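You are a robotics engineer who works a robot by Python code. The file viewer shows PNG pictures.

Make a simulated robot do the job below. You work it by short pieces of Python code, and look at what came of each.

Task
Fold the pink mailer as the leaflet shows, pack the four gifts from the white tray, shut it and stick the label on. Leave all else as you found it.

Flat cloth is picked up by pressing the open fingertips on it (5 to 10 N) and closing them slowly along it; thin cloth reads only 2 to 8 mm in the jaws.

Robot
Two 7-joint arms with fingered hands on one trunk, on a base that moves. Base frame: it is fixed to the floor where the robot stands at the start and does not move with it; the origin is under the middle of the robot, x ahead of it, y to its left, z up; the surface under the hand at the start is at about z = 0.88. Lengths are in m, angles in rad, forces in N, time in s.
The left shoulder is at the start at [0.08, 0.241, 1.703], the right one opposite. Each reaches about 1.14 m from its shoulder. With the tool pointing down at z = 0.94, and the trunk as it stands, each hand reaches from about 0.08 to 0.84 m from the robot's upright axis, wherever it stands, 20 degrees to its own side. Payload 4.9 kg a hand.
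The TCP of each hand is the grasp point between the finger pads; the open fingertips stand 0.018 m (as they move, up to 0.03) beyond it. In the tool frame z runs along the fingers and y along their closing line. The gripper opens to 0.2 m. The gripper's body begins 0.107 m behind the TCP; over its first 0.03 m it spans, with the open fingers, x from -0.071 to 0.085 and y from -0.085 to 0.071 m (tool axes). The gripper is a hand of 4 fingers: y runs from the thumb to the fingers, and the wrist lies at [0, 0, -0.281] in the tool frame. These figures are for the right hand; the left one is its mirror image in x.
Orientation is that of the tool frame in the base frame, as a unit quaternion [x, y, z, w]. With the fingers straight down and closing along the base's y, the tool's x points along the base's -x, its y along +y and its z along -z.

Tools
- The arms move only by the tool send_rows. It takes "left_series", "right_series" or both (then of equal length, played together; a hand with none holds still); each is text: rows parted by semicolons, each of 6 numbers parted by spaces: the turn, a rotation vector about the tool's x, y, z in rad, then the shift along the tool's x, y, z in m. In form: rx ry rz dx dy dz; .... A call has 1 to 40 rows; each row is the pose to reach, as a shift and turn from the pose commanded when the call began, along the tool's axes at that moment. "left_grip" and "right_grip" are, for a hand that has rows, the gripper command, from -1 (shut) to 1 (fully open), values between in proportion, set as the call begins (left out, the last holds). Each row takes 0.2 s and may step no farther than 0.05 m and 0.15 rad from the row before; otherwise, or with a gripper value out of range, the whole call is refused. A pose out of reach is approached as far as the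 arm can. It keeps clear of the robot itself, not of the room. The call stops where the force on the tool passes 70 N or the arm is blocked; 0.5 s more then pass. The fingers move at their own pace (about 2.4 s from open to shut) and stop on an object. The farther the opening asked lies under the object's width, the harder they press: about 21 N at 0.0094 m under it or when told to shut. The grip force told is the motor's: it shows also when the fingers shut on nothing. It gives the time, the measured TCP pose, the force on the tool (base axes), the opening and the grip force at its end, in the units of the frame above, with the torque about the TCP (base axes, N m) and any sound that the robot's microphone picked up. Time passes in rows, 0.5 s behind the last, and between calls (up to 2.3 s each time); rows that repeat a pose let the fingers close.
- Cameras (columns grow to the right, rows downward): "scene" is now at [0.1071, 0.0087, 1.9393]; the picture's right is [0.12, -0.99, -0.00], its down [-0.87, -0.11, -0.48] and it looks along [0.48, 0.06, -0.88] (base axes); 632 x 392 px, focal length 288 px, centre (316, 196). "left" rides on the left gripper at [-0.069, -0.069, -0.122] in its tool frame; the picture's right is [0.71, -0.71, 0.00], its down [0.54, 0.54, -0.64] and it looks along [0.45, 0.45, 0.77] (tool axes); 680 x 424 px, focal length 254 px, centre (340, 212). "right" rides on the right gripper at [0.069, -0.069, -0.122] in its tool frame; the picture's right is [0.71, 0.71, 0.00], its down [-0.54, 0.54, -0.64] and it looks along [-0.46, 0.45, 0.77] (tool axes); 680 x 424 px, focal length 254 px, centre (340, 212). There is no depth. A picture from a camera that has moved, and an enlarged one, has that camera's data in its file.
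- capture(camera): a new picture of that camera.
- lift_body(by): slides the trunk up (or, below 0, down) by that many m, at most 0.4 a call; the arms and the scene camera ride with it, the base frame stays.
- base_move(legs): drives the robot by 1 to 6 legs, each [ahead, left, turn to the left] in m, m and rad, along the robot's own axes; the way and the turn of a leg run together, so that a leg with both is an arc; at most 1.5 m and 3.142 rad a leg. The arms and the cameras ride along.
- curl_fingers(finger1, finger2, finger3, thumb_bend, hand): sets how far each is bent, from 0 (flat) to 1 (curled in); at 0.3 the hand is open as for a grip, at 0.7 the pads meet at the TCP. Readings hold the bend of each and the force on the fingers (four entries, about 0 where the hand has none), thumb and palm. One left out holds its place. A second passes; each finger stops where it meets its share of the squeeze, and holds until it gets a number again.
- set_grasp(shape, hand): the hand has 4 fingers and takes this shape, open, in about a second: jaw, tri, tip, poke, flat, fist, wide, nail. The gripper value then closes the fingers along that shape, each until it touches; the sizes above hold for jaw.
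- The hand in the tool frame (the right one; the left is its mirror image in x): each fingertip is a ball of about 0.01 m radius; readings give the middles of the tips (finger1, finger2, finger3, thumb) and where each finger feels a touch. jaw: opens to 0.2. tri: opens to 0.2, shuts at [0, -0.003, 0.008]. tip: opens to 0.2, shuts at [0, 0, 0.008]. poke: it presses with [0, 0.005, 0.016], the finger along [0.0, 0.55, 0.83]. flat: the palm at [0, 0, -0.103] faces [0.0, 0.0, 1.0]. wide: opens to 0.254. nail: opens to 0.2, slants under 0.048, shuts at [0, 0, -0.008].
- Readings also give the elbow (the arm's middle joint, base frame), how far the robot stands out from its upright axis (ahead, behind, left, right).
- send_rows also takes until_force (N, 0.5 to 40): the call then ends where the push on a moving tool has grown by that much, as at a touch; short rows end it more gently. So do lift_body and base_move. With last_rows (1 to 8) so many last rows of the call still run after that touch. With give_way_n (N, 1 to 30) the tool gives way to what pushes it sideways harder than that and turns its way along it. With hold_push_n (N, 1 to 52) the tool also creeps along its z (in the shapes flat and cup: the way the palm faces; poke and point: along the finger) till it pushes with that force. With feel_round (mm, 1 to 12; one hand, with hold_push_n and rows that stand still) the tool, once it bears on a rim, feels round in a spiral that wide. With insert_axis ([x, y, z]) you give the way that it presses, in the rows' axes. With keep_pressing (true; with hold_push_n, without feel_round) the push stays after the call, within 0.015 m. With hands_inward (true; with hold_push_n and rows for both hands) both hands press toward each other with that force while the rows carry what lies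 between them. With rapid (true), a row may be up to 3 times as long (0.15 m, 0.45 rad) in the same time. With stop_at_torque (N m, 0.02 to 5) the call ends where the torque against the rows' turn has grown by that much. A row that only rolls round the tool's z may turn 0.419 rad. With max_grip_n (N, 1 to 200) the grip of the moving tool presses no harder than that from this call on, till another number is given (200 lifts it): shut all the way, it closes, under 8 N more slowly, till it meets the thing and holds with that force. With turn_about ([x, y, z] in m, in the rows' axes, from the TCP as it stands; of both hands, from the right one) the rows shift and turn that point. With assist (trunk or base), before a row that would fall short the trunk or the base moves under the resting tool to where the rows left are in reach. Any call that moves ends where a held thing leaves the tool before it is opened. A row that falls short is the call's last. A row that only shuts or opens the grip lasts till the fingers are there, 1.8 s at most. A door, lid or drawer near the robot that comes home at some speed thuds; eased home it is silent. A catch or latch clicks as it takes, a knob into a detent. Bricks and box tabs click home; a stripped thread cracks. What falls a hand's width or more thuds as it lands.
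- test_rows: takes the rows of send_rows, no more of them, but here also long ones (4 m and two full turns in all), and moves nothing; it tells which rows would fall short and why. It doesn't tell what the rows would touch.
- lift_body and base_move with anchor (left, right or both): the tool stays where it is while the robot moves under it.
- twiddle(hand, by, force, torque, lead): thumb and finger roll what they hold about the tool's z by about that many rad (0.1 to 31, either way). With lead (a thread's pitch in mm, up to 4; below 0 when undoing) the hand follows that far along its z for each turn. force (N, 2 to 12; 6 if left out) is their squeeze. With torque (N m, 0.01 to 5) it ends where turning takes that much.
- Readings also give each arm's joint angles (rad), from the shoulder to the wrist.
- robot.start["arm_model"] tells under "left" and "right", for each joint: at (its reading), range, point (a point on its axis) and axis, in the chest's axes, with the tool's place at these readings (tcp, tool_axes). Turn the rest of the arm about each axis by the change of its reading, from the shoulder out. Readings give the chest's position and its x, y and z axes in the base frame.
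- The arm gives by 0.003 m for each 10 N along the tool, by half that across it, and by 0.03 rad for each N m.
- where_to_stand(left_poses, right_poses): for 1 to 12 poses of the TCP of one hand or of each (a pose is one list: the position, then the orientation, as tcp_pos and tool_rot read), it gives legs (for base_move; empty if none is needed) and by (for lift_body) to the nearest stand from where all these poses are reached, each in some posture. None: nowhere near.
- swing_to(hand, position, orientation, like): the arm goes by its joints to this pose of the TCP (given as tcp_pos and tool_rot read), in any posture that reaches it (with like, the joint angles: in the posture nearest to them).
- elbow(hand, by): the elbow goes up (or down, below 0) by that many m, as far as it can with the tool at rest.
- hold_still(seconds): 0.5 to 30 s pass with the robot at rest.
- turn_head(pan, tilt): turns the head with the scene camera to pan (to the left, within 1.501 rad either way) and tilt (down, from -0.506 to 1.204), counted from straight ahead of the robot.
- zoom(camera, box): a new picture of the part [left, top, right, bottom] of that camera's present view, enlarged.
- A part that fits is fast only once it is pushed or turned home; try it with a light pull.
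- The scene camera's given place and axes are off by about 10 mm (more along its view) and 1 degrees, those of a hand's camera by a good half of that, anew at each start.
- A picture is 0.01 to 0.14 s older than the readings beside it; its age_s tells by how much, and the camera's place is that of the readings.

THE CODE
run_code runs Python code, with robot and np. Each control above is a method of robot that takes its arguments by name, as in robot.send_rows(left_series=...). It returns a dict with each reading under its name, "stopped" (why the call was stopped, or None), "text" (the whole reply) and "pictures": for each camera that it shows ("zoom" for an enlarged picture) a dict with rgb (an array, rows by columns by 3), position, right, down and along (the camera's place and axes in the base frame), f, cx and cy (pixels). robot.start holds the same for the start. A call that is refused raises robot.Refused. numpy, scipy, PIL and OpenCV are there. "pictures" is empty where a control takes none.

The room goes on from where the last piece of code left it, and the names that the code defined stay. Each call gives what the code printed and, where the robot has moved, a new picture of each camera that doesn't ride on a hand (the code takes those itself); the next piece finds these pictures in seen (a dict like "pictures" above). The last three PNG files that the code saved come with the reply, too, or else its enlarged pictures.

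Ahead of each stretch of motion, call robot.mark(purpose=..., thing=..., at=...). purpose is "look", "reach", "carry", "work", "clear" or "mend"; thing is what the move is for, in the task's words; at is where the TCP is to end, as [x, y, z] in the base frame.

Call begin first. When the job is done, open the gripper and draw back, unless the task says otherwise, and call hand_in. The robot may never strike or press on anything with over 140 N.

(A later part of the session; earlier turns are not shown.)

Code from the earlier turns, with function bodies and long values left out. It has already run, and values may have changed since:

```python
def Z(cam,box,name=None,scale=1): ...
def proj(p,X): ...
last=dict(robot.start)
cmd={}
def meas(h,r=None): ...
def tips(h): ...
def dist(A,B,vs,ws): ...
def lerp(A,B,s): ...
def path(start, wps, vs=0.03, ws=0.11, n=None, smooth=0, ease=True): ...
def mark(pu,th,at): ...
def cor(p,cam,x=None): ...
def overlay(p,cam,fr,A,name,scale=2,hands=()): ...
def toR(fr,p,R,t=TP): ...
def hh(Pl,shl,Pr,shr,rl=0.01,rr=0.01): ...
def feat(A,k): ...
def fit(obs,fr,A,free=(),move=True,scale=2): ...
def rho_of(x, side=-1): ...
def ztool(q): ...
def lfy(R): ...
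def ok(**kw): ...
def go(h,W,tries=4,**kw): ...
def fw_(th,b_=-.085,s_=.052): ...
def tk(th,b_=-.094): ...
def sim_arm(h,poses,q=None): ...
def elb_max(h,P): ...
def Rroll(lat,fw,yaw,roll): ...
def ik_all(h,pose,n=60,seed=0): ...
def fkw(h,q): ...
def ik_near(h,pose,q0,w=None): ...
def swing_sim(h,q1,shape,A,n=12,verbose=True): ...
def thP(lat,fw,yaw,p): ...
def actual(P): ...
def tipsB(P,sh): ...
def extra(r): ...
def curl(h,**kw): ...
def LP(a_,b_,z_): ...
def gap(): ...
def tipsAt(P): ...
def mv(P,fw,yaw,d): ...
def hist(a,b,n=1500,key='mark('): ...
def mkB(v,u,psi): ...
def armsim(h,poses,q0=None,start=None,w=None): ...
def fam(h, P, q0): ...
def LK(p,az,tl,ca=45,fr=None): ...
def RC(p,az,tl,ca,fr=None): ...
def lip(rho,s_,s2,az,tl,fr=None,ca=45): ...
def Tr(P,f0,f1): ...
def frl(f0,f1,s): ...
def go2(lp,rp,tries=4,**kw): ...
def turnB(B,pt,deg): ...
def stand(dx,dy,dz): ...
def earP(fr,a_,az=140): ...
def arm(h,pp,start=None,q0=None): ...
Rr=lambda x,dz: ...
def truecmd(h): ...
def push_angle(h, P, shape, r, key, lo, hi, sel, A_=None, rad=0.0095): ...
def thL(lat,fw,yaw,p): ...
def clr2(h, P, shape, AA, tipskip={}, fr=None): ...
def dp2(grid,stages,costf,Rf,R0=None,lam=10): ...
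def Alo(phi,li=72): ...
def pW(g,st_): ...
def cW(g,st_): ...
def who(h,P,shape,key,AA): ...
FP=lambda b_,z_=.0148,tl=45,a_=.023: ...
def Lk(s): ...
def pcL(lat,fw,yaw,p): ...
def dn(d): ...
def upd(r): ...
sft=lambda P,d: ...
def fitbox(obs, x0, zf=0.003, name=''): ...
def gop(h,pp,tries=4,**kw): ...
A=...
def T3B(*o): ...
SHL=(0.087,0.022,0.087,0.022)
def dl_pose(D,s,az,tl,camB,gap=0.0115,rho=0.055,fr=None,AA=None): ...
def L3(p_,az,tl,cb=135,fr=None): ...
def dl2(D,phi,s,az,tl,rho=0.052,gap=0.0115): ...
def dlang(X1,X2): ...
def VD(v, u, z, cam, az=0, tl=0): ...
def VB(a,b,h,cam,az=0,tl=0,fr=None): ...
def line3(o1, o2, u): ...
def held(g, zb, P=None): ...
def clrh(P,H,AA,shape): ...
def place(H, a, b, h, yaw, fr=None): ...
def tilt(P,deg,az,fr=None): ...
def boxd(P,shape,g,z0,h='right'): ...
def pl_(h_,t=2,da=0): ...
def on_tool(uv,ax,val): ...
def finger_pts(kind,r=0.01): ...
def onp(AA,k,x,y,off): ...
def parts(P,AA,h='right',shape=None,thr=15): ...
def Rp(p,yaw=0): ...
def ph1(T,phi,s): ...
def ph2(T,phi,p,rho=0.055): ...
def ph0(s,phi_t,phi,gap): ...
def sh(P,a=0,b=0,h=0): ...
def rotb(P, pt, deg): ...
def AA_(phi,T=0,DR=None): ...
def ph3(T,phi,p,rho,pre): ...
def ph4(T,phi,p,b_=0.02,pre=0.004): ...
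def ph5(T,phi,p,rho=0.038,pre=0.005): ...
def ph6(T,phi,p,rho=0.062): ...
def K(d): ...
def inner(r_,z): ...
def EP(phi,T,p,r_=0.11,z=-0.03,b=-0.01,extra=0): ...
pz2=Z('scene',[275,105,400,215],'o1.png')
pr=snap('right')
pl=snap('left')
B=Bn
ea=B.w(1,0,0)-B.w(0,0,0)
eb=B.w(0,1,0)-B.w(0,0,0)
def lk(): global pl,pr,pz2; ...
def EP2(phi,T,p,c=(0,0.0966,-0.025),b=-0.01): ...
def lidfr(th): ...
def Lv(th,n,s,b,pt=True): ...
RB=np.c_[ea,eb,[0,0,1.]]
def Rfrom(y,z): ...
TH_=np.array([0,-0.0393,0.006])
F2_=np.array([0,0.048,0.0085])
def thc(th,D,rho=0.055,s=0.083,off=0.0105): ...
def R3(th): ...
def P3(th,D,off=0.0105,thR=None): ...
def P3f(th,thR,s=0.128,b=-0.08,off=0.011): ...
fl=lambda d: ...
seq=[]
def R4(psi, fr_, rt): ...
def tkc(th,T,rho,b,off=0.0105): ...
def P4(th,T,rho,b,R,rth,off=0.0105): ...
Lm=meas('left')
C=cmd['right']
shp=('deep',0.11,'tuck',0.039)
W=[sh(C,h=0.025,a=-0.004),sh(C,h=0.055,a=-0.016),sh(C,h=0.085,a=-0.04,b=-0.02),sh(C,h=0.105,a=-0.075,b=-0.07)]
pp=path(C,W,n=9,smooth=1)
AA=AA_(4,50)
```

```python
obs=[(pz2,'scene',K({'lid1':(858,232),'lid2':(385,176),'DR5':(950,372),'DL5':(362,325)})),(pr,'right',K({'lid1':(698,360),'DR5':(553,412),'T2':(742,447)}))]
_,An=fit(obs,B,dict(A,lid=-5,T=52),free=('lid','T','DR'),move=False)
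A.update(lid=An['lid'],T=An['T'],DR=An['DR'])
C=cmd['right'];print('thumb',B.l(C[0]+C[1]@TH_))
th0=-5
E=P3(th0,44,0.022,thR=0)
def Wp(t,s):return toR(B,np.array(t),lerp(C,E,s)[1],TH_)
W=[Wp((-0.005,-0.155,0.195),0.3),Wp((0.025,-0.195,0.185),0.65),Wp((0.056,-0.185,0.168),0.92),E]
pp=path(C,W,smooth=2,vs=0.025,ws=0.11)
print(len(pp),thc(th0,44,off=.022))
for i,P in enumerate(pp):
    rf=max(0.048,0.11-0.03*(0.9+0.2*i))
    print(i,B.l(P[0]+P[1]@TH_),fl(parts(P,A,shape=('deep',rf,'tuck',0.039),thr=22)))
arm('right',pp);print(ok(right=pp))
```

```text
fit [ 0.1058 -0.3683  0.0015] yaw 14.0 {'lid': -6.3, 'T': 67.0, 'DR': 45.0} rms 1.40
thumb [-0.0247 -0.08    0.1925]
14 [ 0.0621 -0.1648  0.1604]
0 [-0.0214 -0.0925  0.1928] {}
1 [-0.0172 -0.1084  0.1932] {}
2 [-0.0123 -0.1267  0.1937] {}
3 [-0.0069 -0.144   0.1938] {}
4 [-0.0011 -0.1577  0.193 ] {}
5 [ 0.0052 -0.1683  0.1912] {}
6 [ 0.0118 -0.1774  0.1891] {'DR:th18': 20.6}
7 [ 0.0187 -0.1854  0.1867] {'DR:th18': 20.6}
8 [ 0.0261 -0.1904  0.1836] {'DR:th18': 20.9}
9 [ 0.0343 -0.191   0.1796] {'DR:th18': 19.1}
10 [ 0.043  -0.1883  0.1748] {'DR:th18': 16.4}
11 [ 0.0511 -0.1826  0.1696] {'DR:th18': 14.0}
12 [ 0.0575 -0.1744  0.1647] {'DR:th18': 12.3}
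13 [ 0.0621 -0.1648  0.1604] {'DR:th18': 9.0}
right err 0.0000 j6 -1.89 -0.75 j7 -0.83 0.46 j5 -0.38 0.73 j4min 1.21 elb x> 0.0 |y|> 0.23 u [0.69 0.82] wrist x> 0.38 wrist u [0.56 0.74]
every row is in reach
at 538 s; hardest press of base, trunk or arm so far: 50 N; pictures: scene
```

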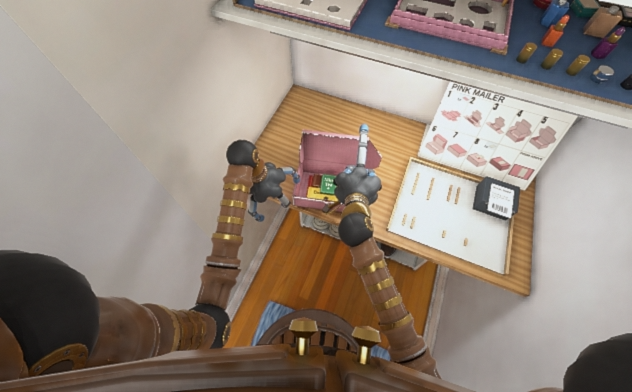

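```python
for T_ in(52,57,62):
    q=cor(pr,'right');print(T_,(proj(q,B.w(np.array([onp(dict(A,T=T_),'T',.073,b_,0) for b_ in(-0.06,-0.03,0.0,0.03,0.06)])))*2).round().tolist())
mark('reach','right dust flap of the pink mailer',pp[-1][0])
curl('right',finger2=0.555)
r=gop('right',pp)
print(last['right_fingertips'],B.l(tips('right'))[[1,3]])
lk();AA=dict(A,T=56)
overlay(pz2,'scene',B,AA,'o1.png');overlay(pr,'right',B,AA,'o2.png')
```

```text
52 [[848.0, 422.0], [919.0, 377.0], [1001.0, 326.0], [1098.0, 265.0], [1212.0, 193.0]]
57 [[841.0, 417.0], [913.0, 371.0], [997.0, 318.0], [1096.0, 255.0], [1214.0, 179.0]]
62 [[833.0, 412.0], [906.0, 364.0], [992.0, 308.0], [1093.0, 243.0], [1214.0, 163.0]]
539.1 None [1.0, 0.46, 0.95, 0.57] [0.0, 0.0, 0.1, 0.1, 0.0, 0.0] [0.1, -0.5, -0.8] [[0.0221, -0.0787, 0.2892], [-0.024, -0.079, 0.1932]] []
t 543.1 stopped: None
  | right joints allow a turn about the tool's z of: [4.014, -2.269]
  | hardest press of base, trunk or arm so far: 50 N
  | stops so far: 3
  left tcp [0.5004, 0.1186, 0.9607] F [-1.4, 0.0, 9.9] M [-0.45, -0.7, -0.03] w 0.0751 ff [0.1, 0.0, 9.1, 0.1, 0.0, 0.1] q [-0.351, -0.021, 0.351, 1.883, 0.218, -1.754, -2.147] elb [0.0592, 0.1772, 1.1569] dcmd [-0.7 -0.4 -0.6]
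  right tcp [0.6833, -0.2047, 1.0662] F [0.1, 0.8, 0.2] M [-0.04, 0.01, -0.01] w 0.1027 ff [0.0, 0.1, 0.0, 0.0, 0.0, 0.1] q [-0.155, 0.522, 0.543, 1.243, 0.635, -1.918, -0.841] elb [0.2833, -0.2898, 1.2359] dcmd [ 2.  -0.1 -0.6]
[[-0.0212, 0.0018, -0.1016], [-0.0004, 0.0479, 0.0082], [0.0263, -0.0014, -0.047], [0.0002, -0.0393, 0.006]] [[ 0.13   -0.1276  0.2029]
 [ 0.0639 -0.1649  0.1599]]
at 543 s; hardest press of base, trunk or arm so far: 50 N; pictures: scene, o1.png, o2.png
```

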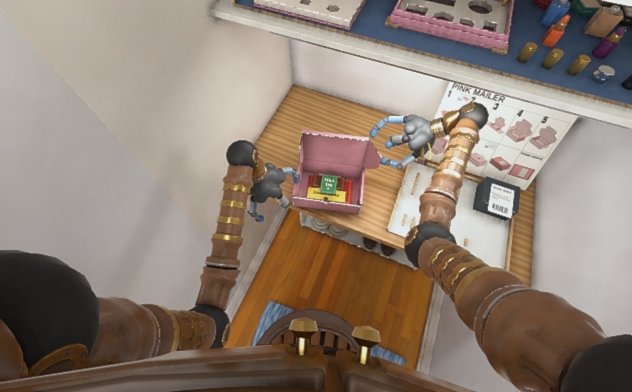

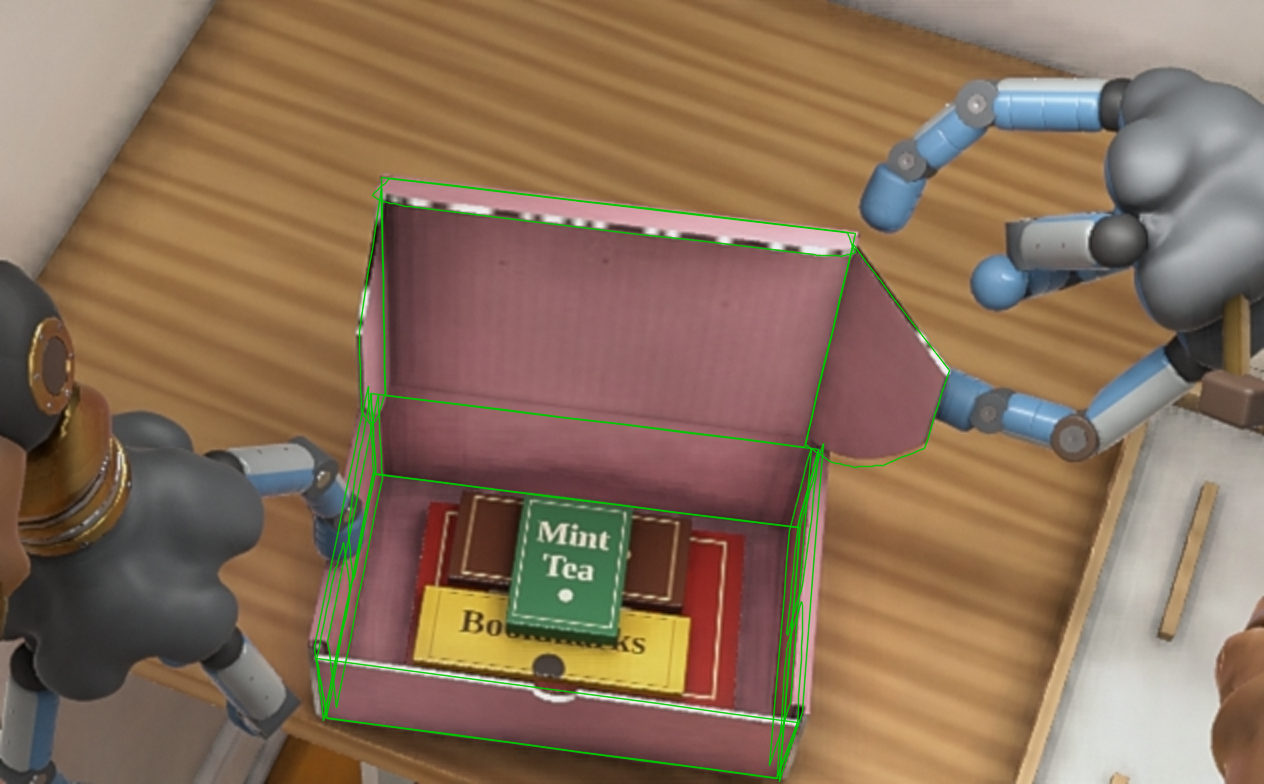

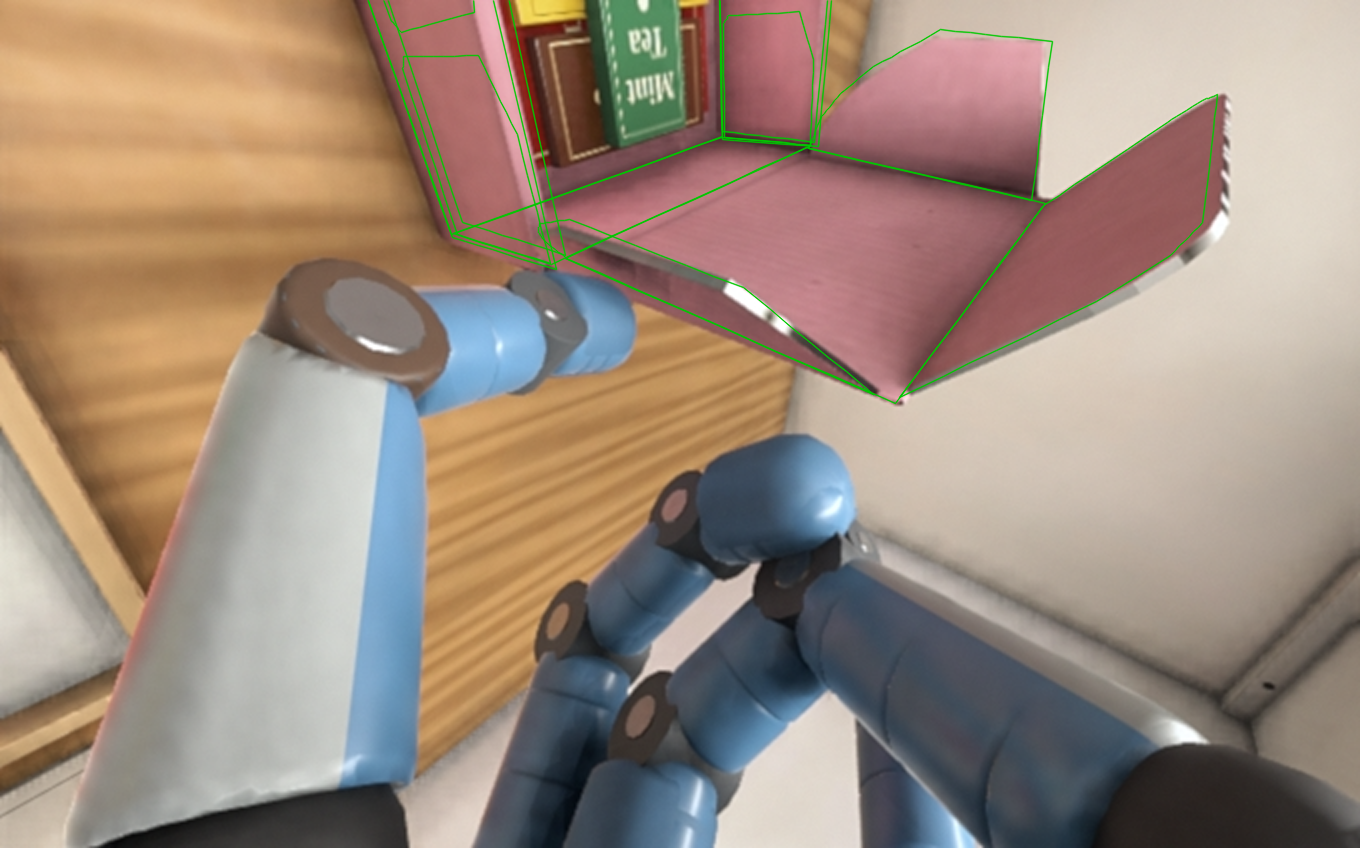

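```python
A['T']=55
def P3b(th,D,rho,thR):return toR(B,thc(th,D,rho=rho),R3(thR),TH_)
pp=[P3b(*x) for x in((-6,45,.053,0),(-5,54,.051,0.5),(-3.5,63,.051,1),(-2,72,.051,1.5),(0,81,.052,2),(1.5,89,.053,2.5),(3,94,.054,3),(4,96,.055,4))]
arm('right',pp)
mark('work','right dust flap of the pink mailer (fold it in)',pp[-1][0])
r=gop('right',pp)
print(last['right_touch'],last['right_fingertips'],B.l(tips('left'))[2])
lk();AA=AA_(-4,55,96)
overlay(pz2,'scene',B,AA,'o1.png');overlay(pr,'right',B,AA,'o2.png')
```

```text
right err 0.0000 j6 -1.9 -1.85 j7 -0.8 -0.77 j5 0.68 0.73 j4min 1.34 elb x> 0.27 |y|> 0.21 u [0.67 0.68] wrist x> 0.67 wrist u [0.67 0.69]
t 545.2 stopped: None
  | right joints allow a turn about the tool's z of: [4.014, -2.269]
  | hardest press of base, trunk or arm so far: 50 N
  | stops so far: 3
  left tcp [0.5019, 0.1199, 0.9609] F [-1.2, 1.0, 11.3] M [-0.63, -0.93, -0.01] w 0.0751 ff [0.0, 0.0, 12.0, 0.1, 0.0, 0.0] q [-0.351, -0.021, 0.351, 1.885, 0.222, -1.751, -2.147] elb [0.0592, 0.1772, 1.1569] dcmd [ 0.8  0.9 -0.4]
  right tcp [0.6336, -0.1534, 1.0634] F [0.9, -2.6, -0.4] M [-0.01, 0.06, -0.04] w 0.0921 ff [0.0, 1.5, 0.0, 0.0, 1.2, 0.0] q [-0.298, 0.354, 0.553, 1.473, 0.737, -1.852, -0.761] elb [0.2143, -0.274, 1.1993] dcmd [-0.2  0.4  0.3]
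[None, [0.0061, 0.0406, 0.0092], None, [0.006, -0.0284, 0.0063]] [[-0.0212, 0.0018, -0.1016], [0.0005, 0.0472, 0.0076], [0.0263, -0.0014, -0.047], [-0.0004, -0.0329, -0.003]] [-0.0209  0.118   0.0879]
at 545 s; hardest press of base, trunk or arm so far: 50 N; pictures: scene, o1.png, o2.png
```

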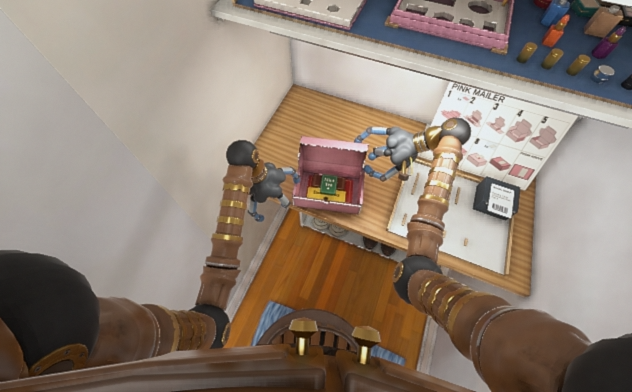

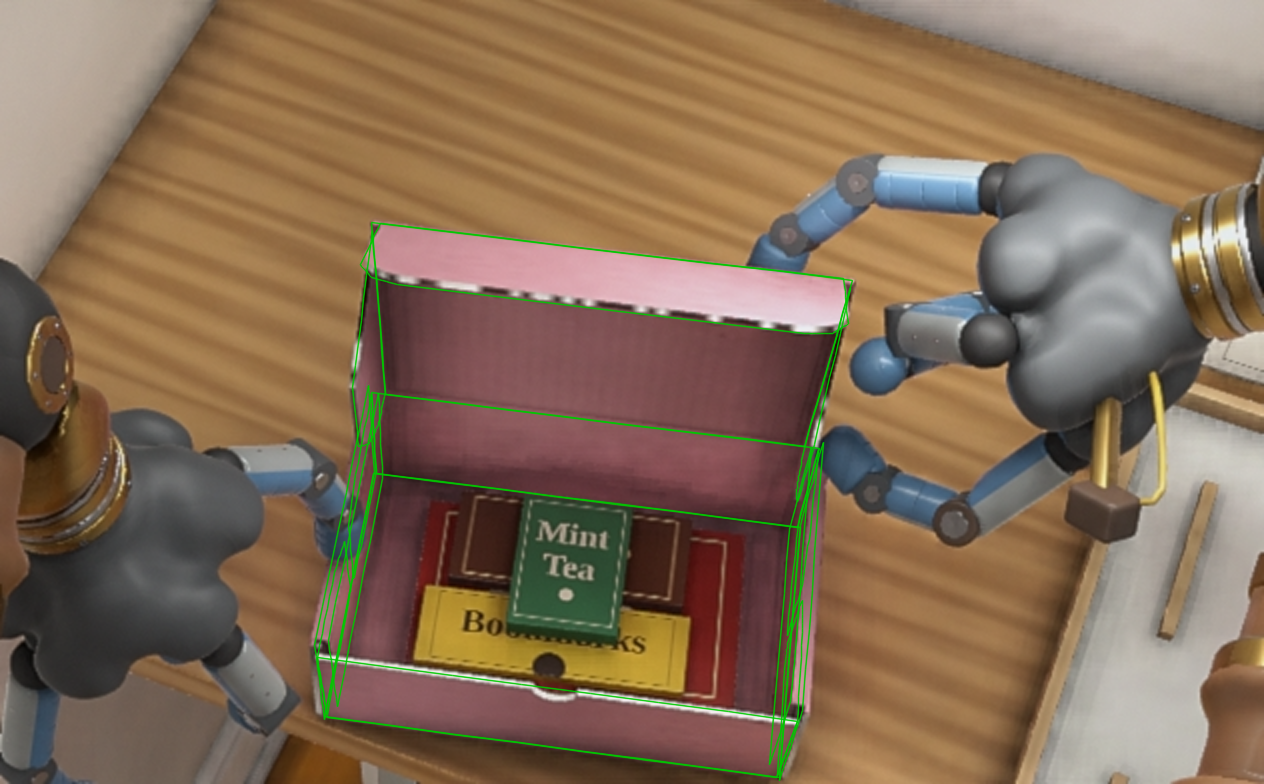

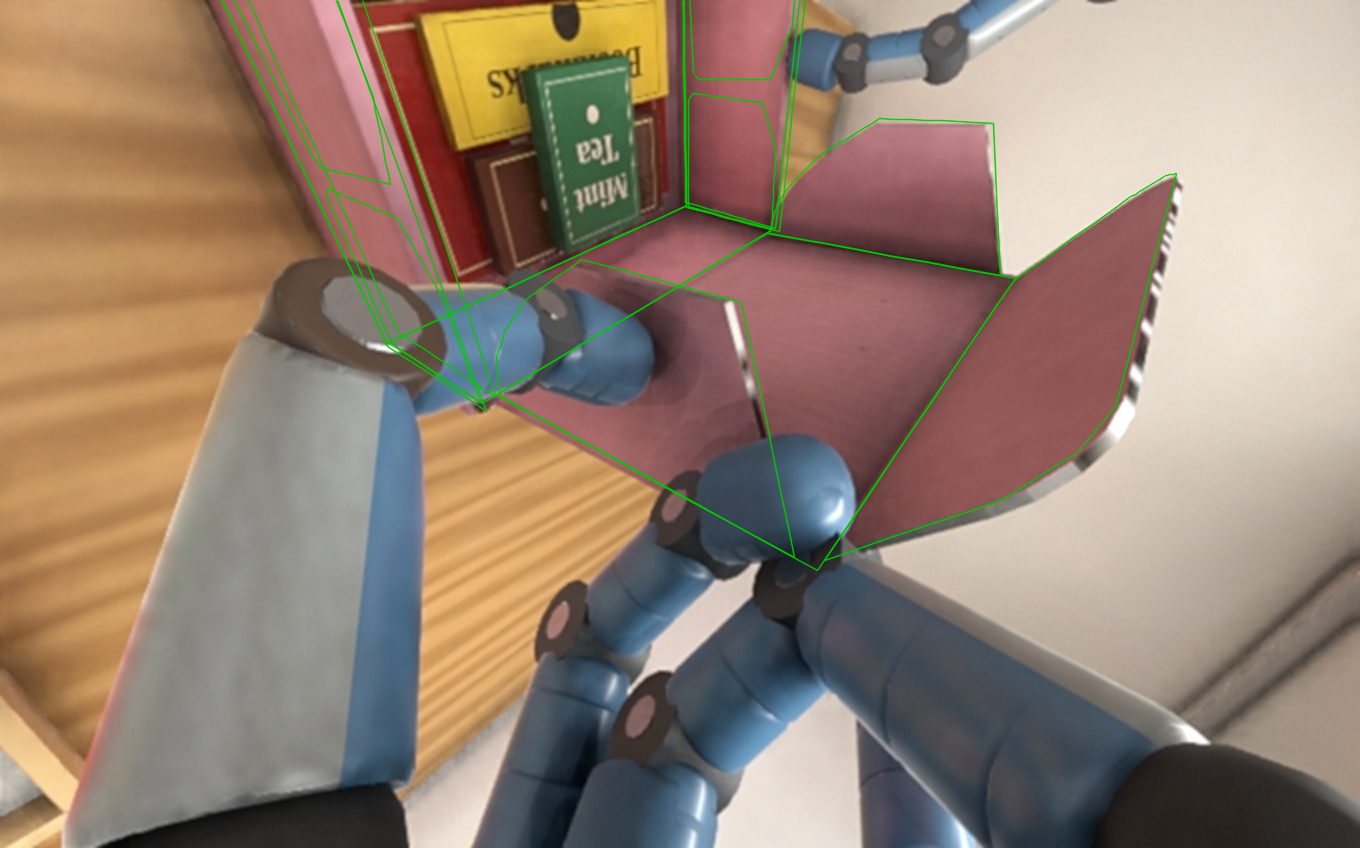

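```python
for D_ in(88,90,92,94,96):
    AA=AA_(-4,55,D_);print(D_,(proj(cor(pr,'right'),B.w(feat(AA,('DR',5))))*2).round(),(proj(cor(pz2,'scene'),B.w(feat(AA,('DR',5))))*2).round())
Pm=meas('right');print([B.l(Pm[0]+Pm[1]@np.array(last['right_touch'][i])) for i in(1,3)])
Z('right',[260,110,420,230],'z1.png',2);Z('scene',[350,150,385,190],'z2.png',2)
```

```text
88 [716. 318.] [836. 447.]
90 [723. 314.] [830. 447.]
92 [729. 309.] [825. 446.]
94 [735. 305.] [820. 445.]
96 [741. 302.] [814. 444.]
[array([ 0.0687, -0.076 ,  0.2013]), array([ 0.0191, -0.1068,  0.1643])]
at 545 s; hardest press of base, trunk or arm so far: 50 N; pictures: z1.png, z2.png
```

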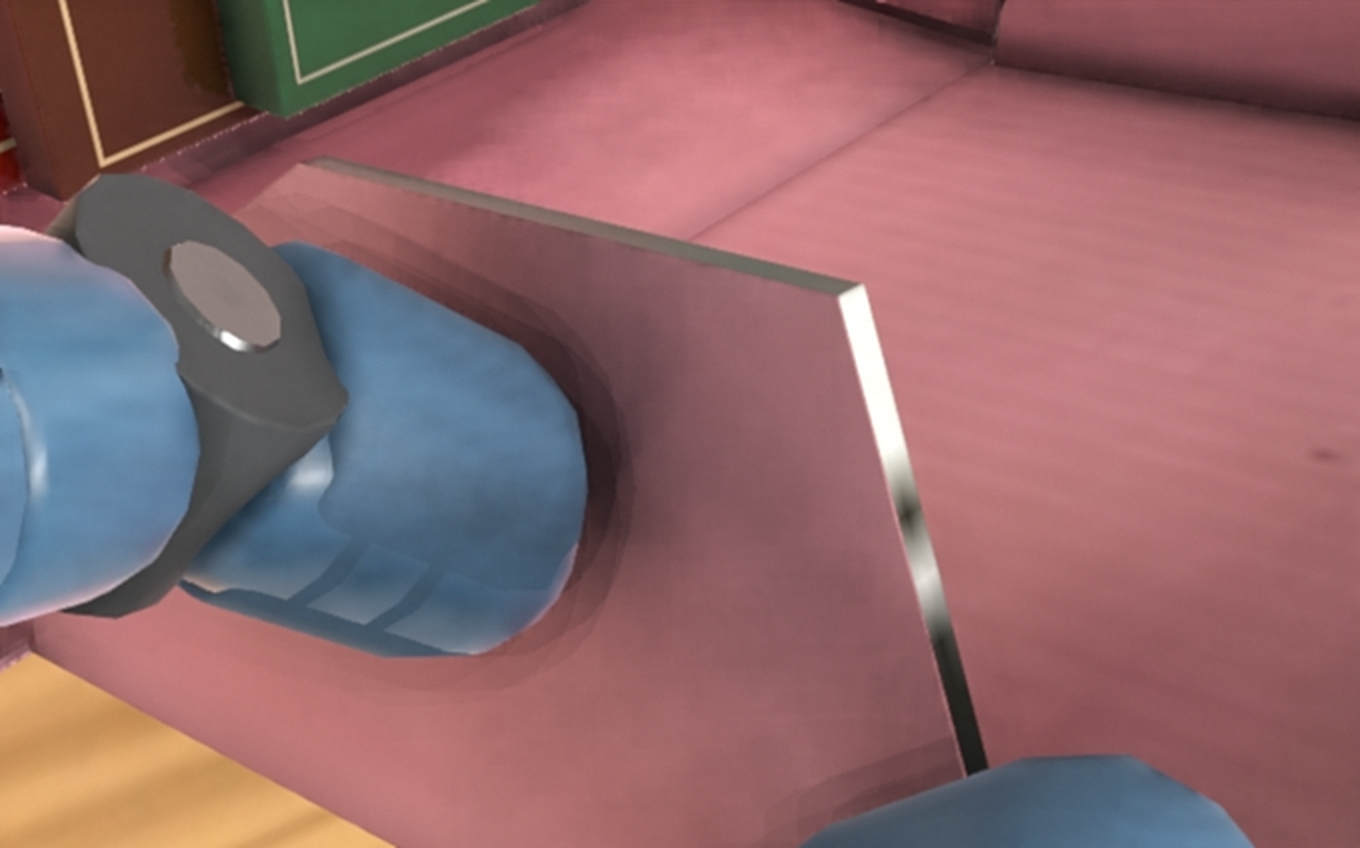

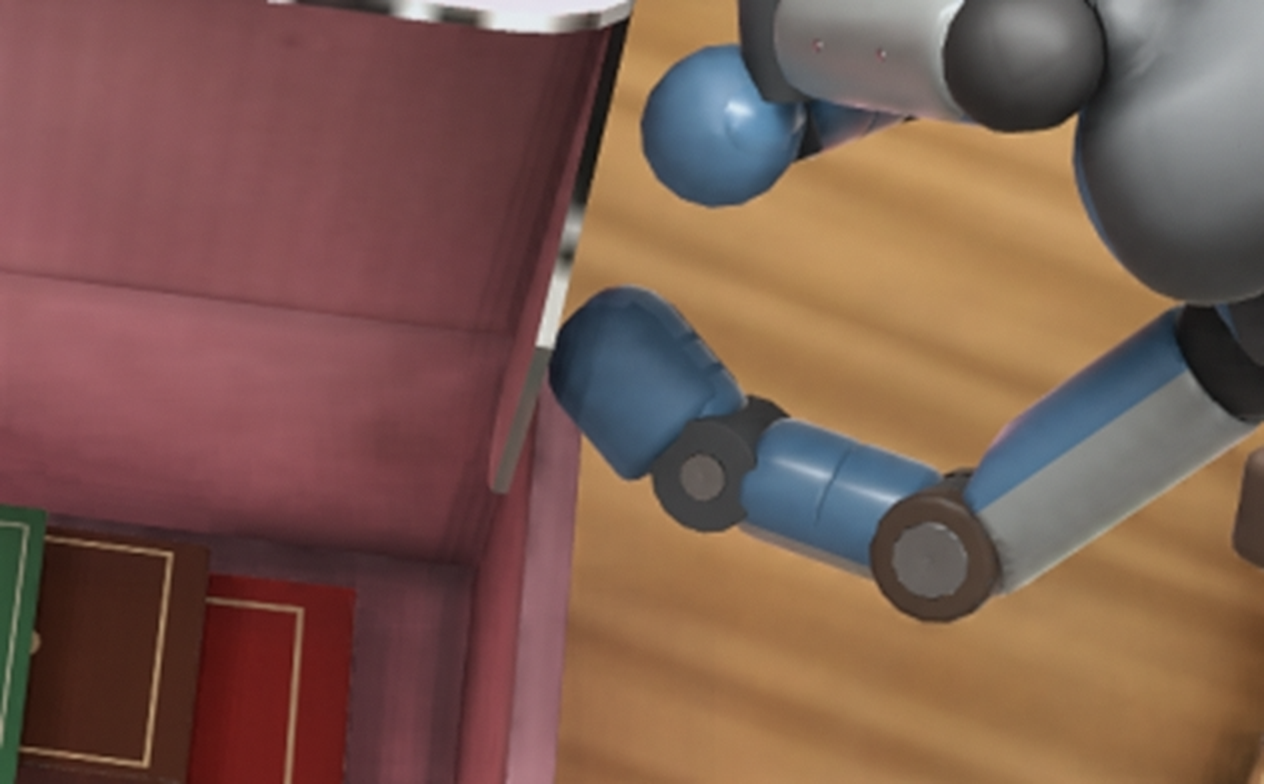

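```python
C=cmd['right'];Hh=onp(A,'lid',0,0,0)
pp=[sh(rotb(C,Hh,-d_),b=b_) for d_,b_ in((2,.0015),(6,.002),(11,.002),(16,.002),(21,.002),(25,.0015),(27,.001))]
arm('right',pp)
mark('work','lid of the pink mailer (close it)',pp[-1][0])
r=gop('right',pp)
print(last['right_touch'],last['right_fingertips'],B.l(tips('left'))[2])
lk();AA=AA_(-31,55,92)
overlay(pz2,'scene',B,AA,'o1.png');overlay(pr,'right',B,AA,'o2.png');overlay(pl,'left',B,AA,'o3.png')
```

```text
right err 0.0000 j6 -1.77 -1.46 j7 -1.1 -0.84 j5 0.78 0.95 j4min 1.54 elb x> 0.14 |y|> 0.21 u [0.69 0.74] wrist x> 0.55 wrist u [0.68 0.7 ]
t 547.1 stopped: None
  | right joints allow a turn about the tool's z of: [4.014, -1.92]
  | hardest press of base, trunk or arm so far: 50 N
  | stops so far: 3
  left tcp [0.5, 0.1195, 0.9611] F [-1.5, 0.1, 12.4] M [-0.59, -0.89, 0.02] w 0.0751 ff [0.0, 0.0, 11.7, 0.1, 0.0, 0.0] q [-0.349, -0.016, 0.349, 1.878, 0.216, -1.756, -2.147] elb [0.0632, 0.1741, 1.1562] dcmd [-1.1  0.5 -0.2]
  right tcp [0.5896, -0.1499, 1.0382] F [2.7, 0.1, 2.1] M [-0.02, 0.07, -0.03] w 0.0921 ff [0.1, 3.0, 0.0, 0.1, 1.4, 0.0] q [-0.394, 0.037, 0.541, 1.719, 0.941, -1.457, -1.08] elb [0.0859, -0.3069, 1.1582] dcmd [-0.3  2.4  1.8]
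[None, [0.0063, 0.0387, 0.0081], None, [0.0056, -0.0275, 0.0071]] [[-0.0212, 0.0018, -0.1016], [0.0004, 0.0452, 0.0079], [0.0263, -0.0014, -0.047], [-0.0004, -0.0329, -0.003]] [-0.0214  0.1181  0.0878]
at 547 s; hardest press of base, trunk or arm so far: 50 N; pictures: scene, o1.png, o2.png, o3.png
```

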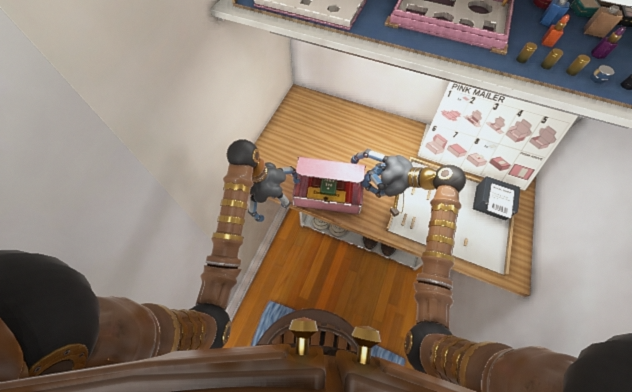

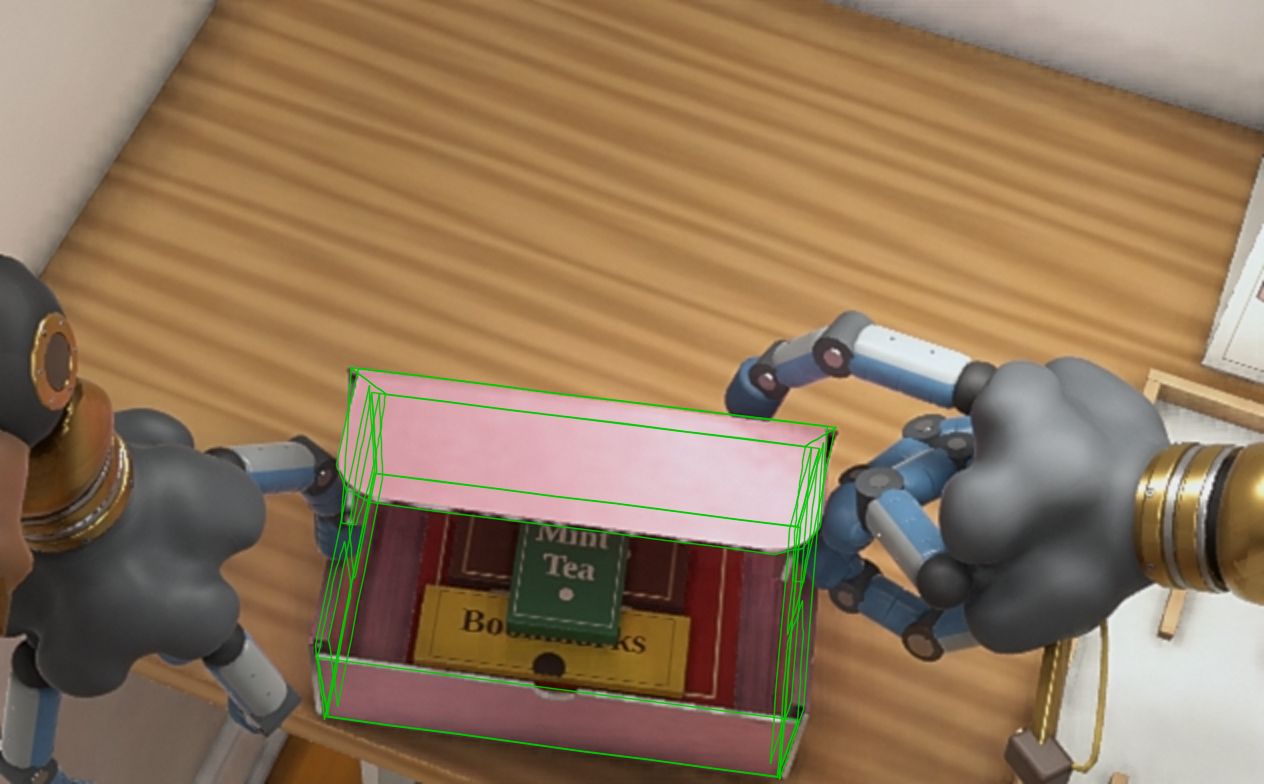

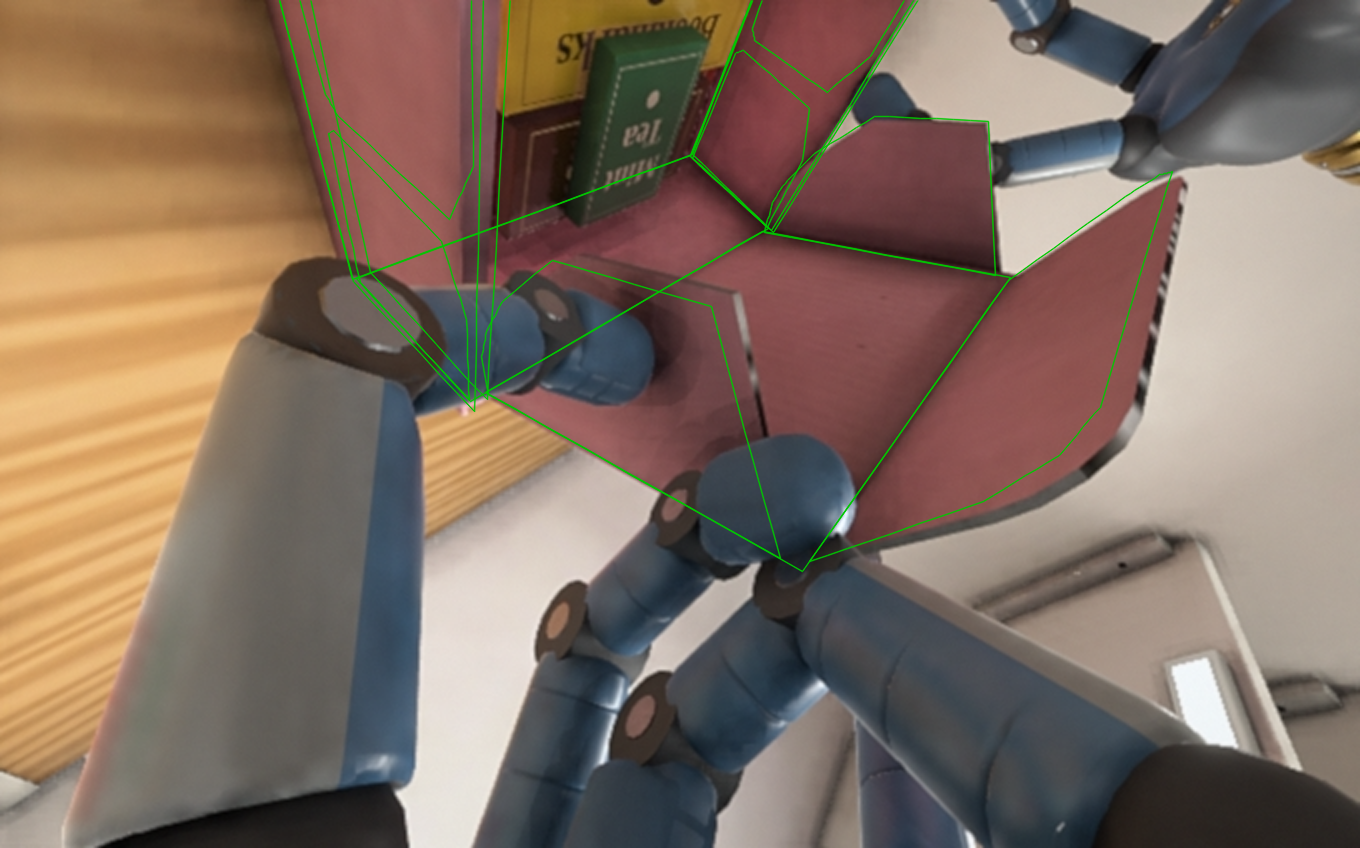

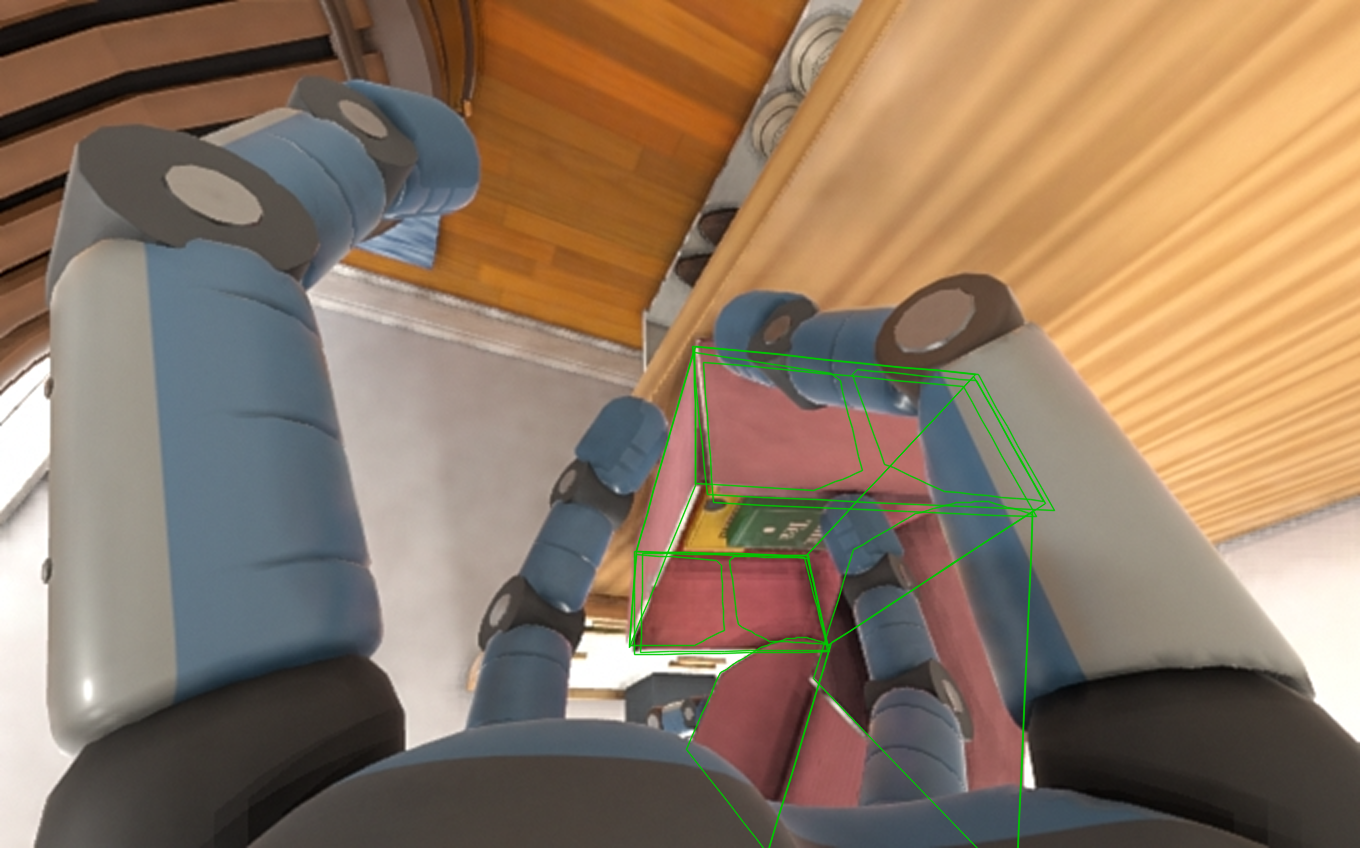

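```python
Lm=meas('left')
for th,T in((31,55),(45,55),(55,55),(67,55),(50,80),(55,104),(62,104),(70,102),(76,100),(82,96)):
    print(th,T,{k:v for k,v in fl(parts(Lm,AA_(-th,T,90),'left',SHL,thr=14)).items() if k[:2] not in('LO','LI')})
C=cmd['right'];shp=('deep',0.048,'tuck',0.039)
Ra=R4(42,10,28)
def Pf(th,R,s=0.126,b=-0.08,off=0.008):return toR(B,Lv(th,-off,s,b),R,F2_)
f2=B.l(C[0]+C[1]@F2_)-lidfr(31)[0];print(np.round([f2@v for v in lidfr(31)[1:]],4))
ths=[34,39,45,51,57,62,66,67];ss=[.05,.18,.35,.53,.7,.85,.97,1]
pa=[Pf(th,lerp(C,(C[0],Ra),s_)[1],b=b_) for th,s_,b_ in zip(ths,ss,(-.081,-.084,-.085,-.085,-.084,-.083,-.082,-.082))]
for th,P in zip(ths,pa):print(th,B.l(P[0]+P[1]@TH_),fl(parts(P,AA_(-th,55,89),shape=shp,thr=14)))
arm('right',pa)
```

```text
31 55 {'DL:f313': -1.3}
45 55 {'lid:f38': 11.9, 'DL:f313': -1.7}
55 55 {'lid:f310': 4.4, 'DL:f313': -2.0}
67 55 {'lid:f313': -2.1, 'DL:f313': -2.4}
50 80 {'lid:f38': 6.0, 'DL:f313': -1.9}
55 104 {'lid:f310': 4.4, 'DL:f313': -2.0}
62 104 {'lid:f312': 0.3, 'DL:f313': -2.2}
70 102 {'lid:f313': -2.1, 'DL:f313': -2.1}
76 100 {'lid:f316': -2.1, 'DL:f317': -2.1}
82 96 {'lid:f318': -2.1, 'DL:f318': -2.2}
[-0.01    0.1263 -0.0759]
34 [-0.0226 -0.1197  0.1151] {'lid:f218': -3.0, 'DR:f315': 12.6, 'DR:th18': -4.4, 'T:f215': 7.1}
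39 [-0.0366 -0.1249  0.1131] {'lid:f218': -3.0, 'DR:th18': 0.8, 'T:f216': 9.1}
45 [-0.0529 -0.1283  0.1107] {'lid:f218': -3.0, 'DR:th18': 4.2, 'T:f216': 11.5, 'T:f318': 13.2}
51 [-0.0683 -0.1301  0.1081] {'lid:f218': -3.0, 'DR:th18': 9.1, 'T:f217': 13.0}
57 [-0.0819 -0.1302  0.1047] {'lid:f218': -3.0, 'RO:th18': 13.8}
62 [-0.0923 -0.1297  0.1019] {'lid:f218': -3.0}
66 [-0.0997 -0.1287  0.0994] {'lid:f218': -3.0}
67 [-0.1014 -0.1287  0.0988] {'lid:f218': -3.0, 'T:th18': 12.9}
right err 0.0000 j6 -1.67 -1.48 j7 -0.98 -0.51 j5 0.48 0.87 j4min 1.77 elb x> 0.11 |y|> 0.24 u [0.75 0.76] wrist x> 0.52 wrist u [0.63 0.7 ]
at 547 s; hardest press of base, trunk or arm so far: 50 N; pictures: none, as the robot has not moved
```

```python
mark('work','lid of the pink mailer (set its crease)',pa[-1][0])
r=gop('right',pa)
print(last['right_touch'],last['right_fingertips'],B.l(tips('left'))[2],last['left_touch'])
lk();AA=AA_(-65,55,90)
overlay(pz2,'scene',B,AA,'o1.png');overlay(pr,'right',B,AA,'o2.png');overlay(pl,'left',B,AA,'o3.png')
```

```text
resume from 2
Traceback (most recent call last):
  File "code319", line 2, in <module>
    r=gop('right',pa)
  File "code226", line 4, in gop
    r=send(**{h:pp},quiet=True,**kw)
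  File "code10", line 49, in send
    r=upd(robot.send_rows(**{h+'_series':rows(h,v) for h,v in P.items()},**kw))
          ~~~~~~~~~~~~~~~^^^^^^^^^^^^^^^^^^^^^^^^^^^^^^^^^^^^^^^^^^^^^^^^^^^^^
Refused: row 1 steps farther than a row can; nothing moved
at 549 s; hardest press of base, trunk or arm so far: 50 N; pictures: scene
```

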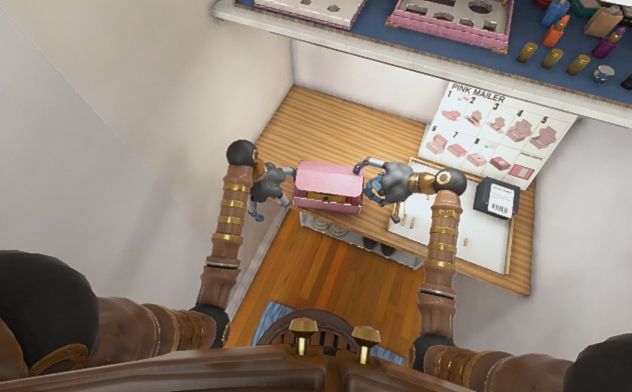

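```python
print(last['stopped'],last['right_force'],last['right_touch'],last['right_fingertips'],B.l(tips('right'))[[1,3]])
cmd['right']=truecmd('right')
print([round(dist(cmd['right'],p_,.01,.06),1) for p_ in pa])
pp=path(cmd['right'],pa[3:],vs=0.02,ws=0.11,ease=False)
r=gop('right',pp)
print(last['right_touch'],last['right_fingertips'],B.l(tips('left'))[2],last['left_touch'])
lk();AA=AA_(-65,55,90)
overlay(pz2,'scene',B,AA,'o1.png');overlay(pr,'right',B,AA,'o2.png');overlay(pl,'left',B,AA,'o3.png')
```

```text
stopped in row 4 (right hand): the held thing left the tool; the commanded pose is now the measured one [1.6, 0.5, 0.2] [None, [0.0023, 0.0451, 0.0114], None, None] [[-0.0212, 0.0018, -0.1016], [-0.0024, 0.0516, 0.0088], [0.0263, -0.0014, -0.047], [0.0008, -0.0311, -0.0032]] [[ 0.0032 -0.0843  0.1757]
 [-0.0441 -0.1287  0.1229]]
[np.float64(2.4), np.float64(1.1), np.float64(0.8), np.float64(2.6), np.float64(4.3), np.float64(5.8), np.float64(7.0), np.float64(7.3)]
t 550.1 stopped: None
  | right joints allow a turn about the tool's z of: [3.491, -2.443]
  | hardest press of base, trunk or arm so far: 50 N
  | stops so far: 3
  left tcp [0.4994, 0.1207, 0.9609] F [-2.2, 3.8, 10.8] M [-0.77, -1.0, 0.07] w 0.0751 ff [0.1, 0.0, 22.7, 0.0, 0.1, 0.0] q [-0.347, -0.023, 0.351, 1.883, 0.227, -1.747, -2.147] elb [0.0572, 0.1778, 1.1577] dcmd [-1.7  1.7 -0.4]
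  right tcp [0.5209, -0.1595, 1.0062] F [4.1, -2.1, 5.5] M [0.2, -0.2, -0.22] w 0.0908 ff [0.0, 6.6, 0.1, 0.0, 0.0, 0.0] q [-0.476, -0.01, 0.433, 1.911, 0.476, -1.669, -0.504] elb [0.067, -0.3093, 1.1599] dcmd [3.7 0.7 3.6]
[None, [0.002, 0.0535, 0.0205], None, None] [[-0.0212, 0.0018, -0.1016], [-0.0023, 0.0532, 0.0102], [0.0263, -0.0014, -0.047], [0.0008, -0.0311, -0.0032]] [-0.0222  0.1192  0.0885] [None, None, [0.0914, -0.0054, 0.0198], None]
at 550 s; hardest press of base, trunk or arm so far: 50 N; pictures: scene, o1.png, o2.png, o3.png
```

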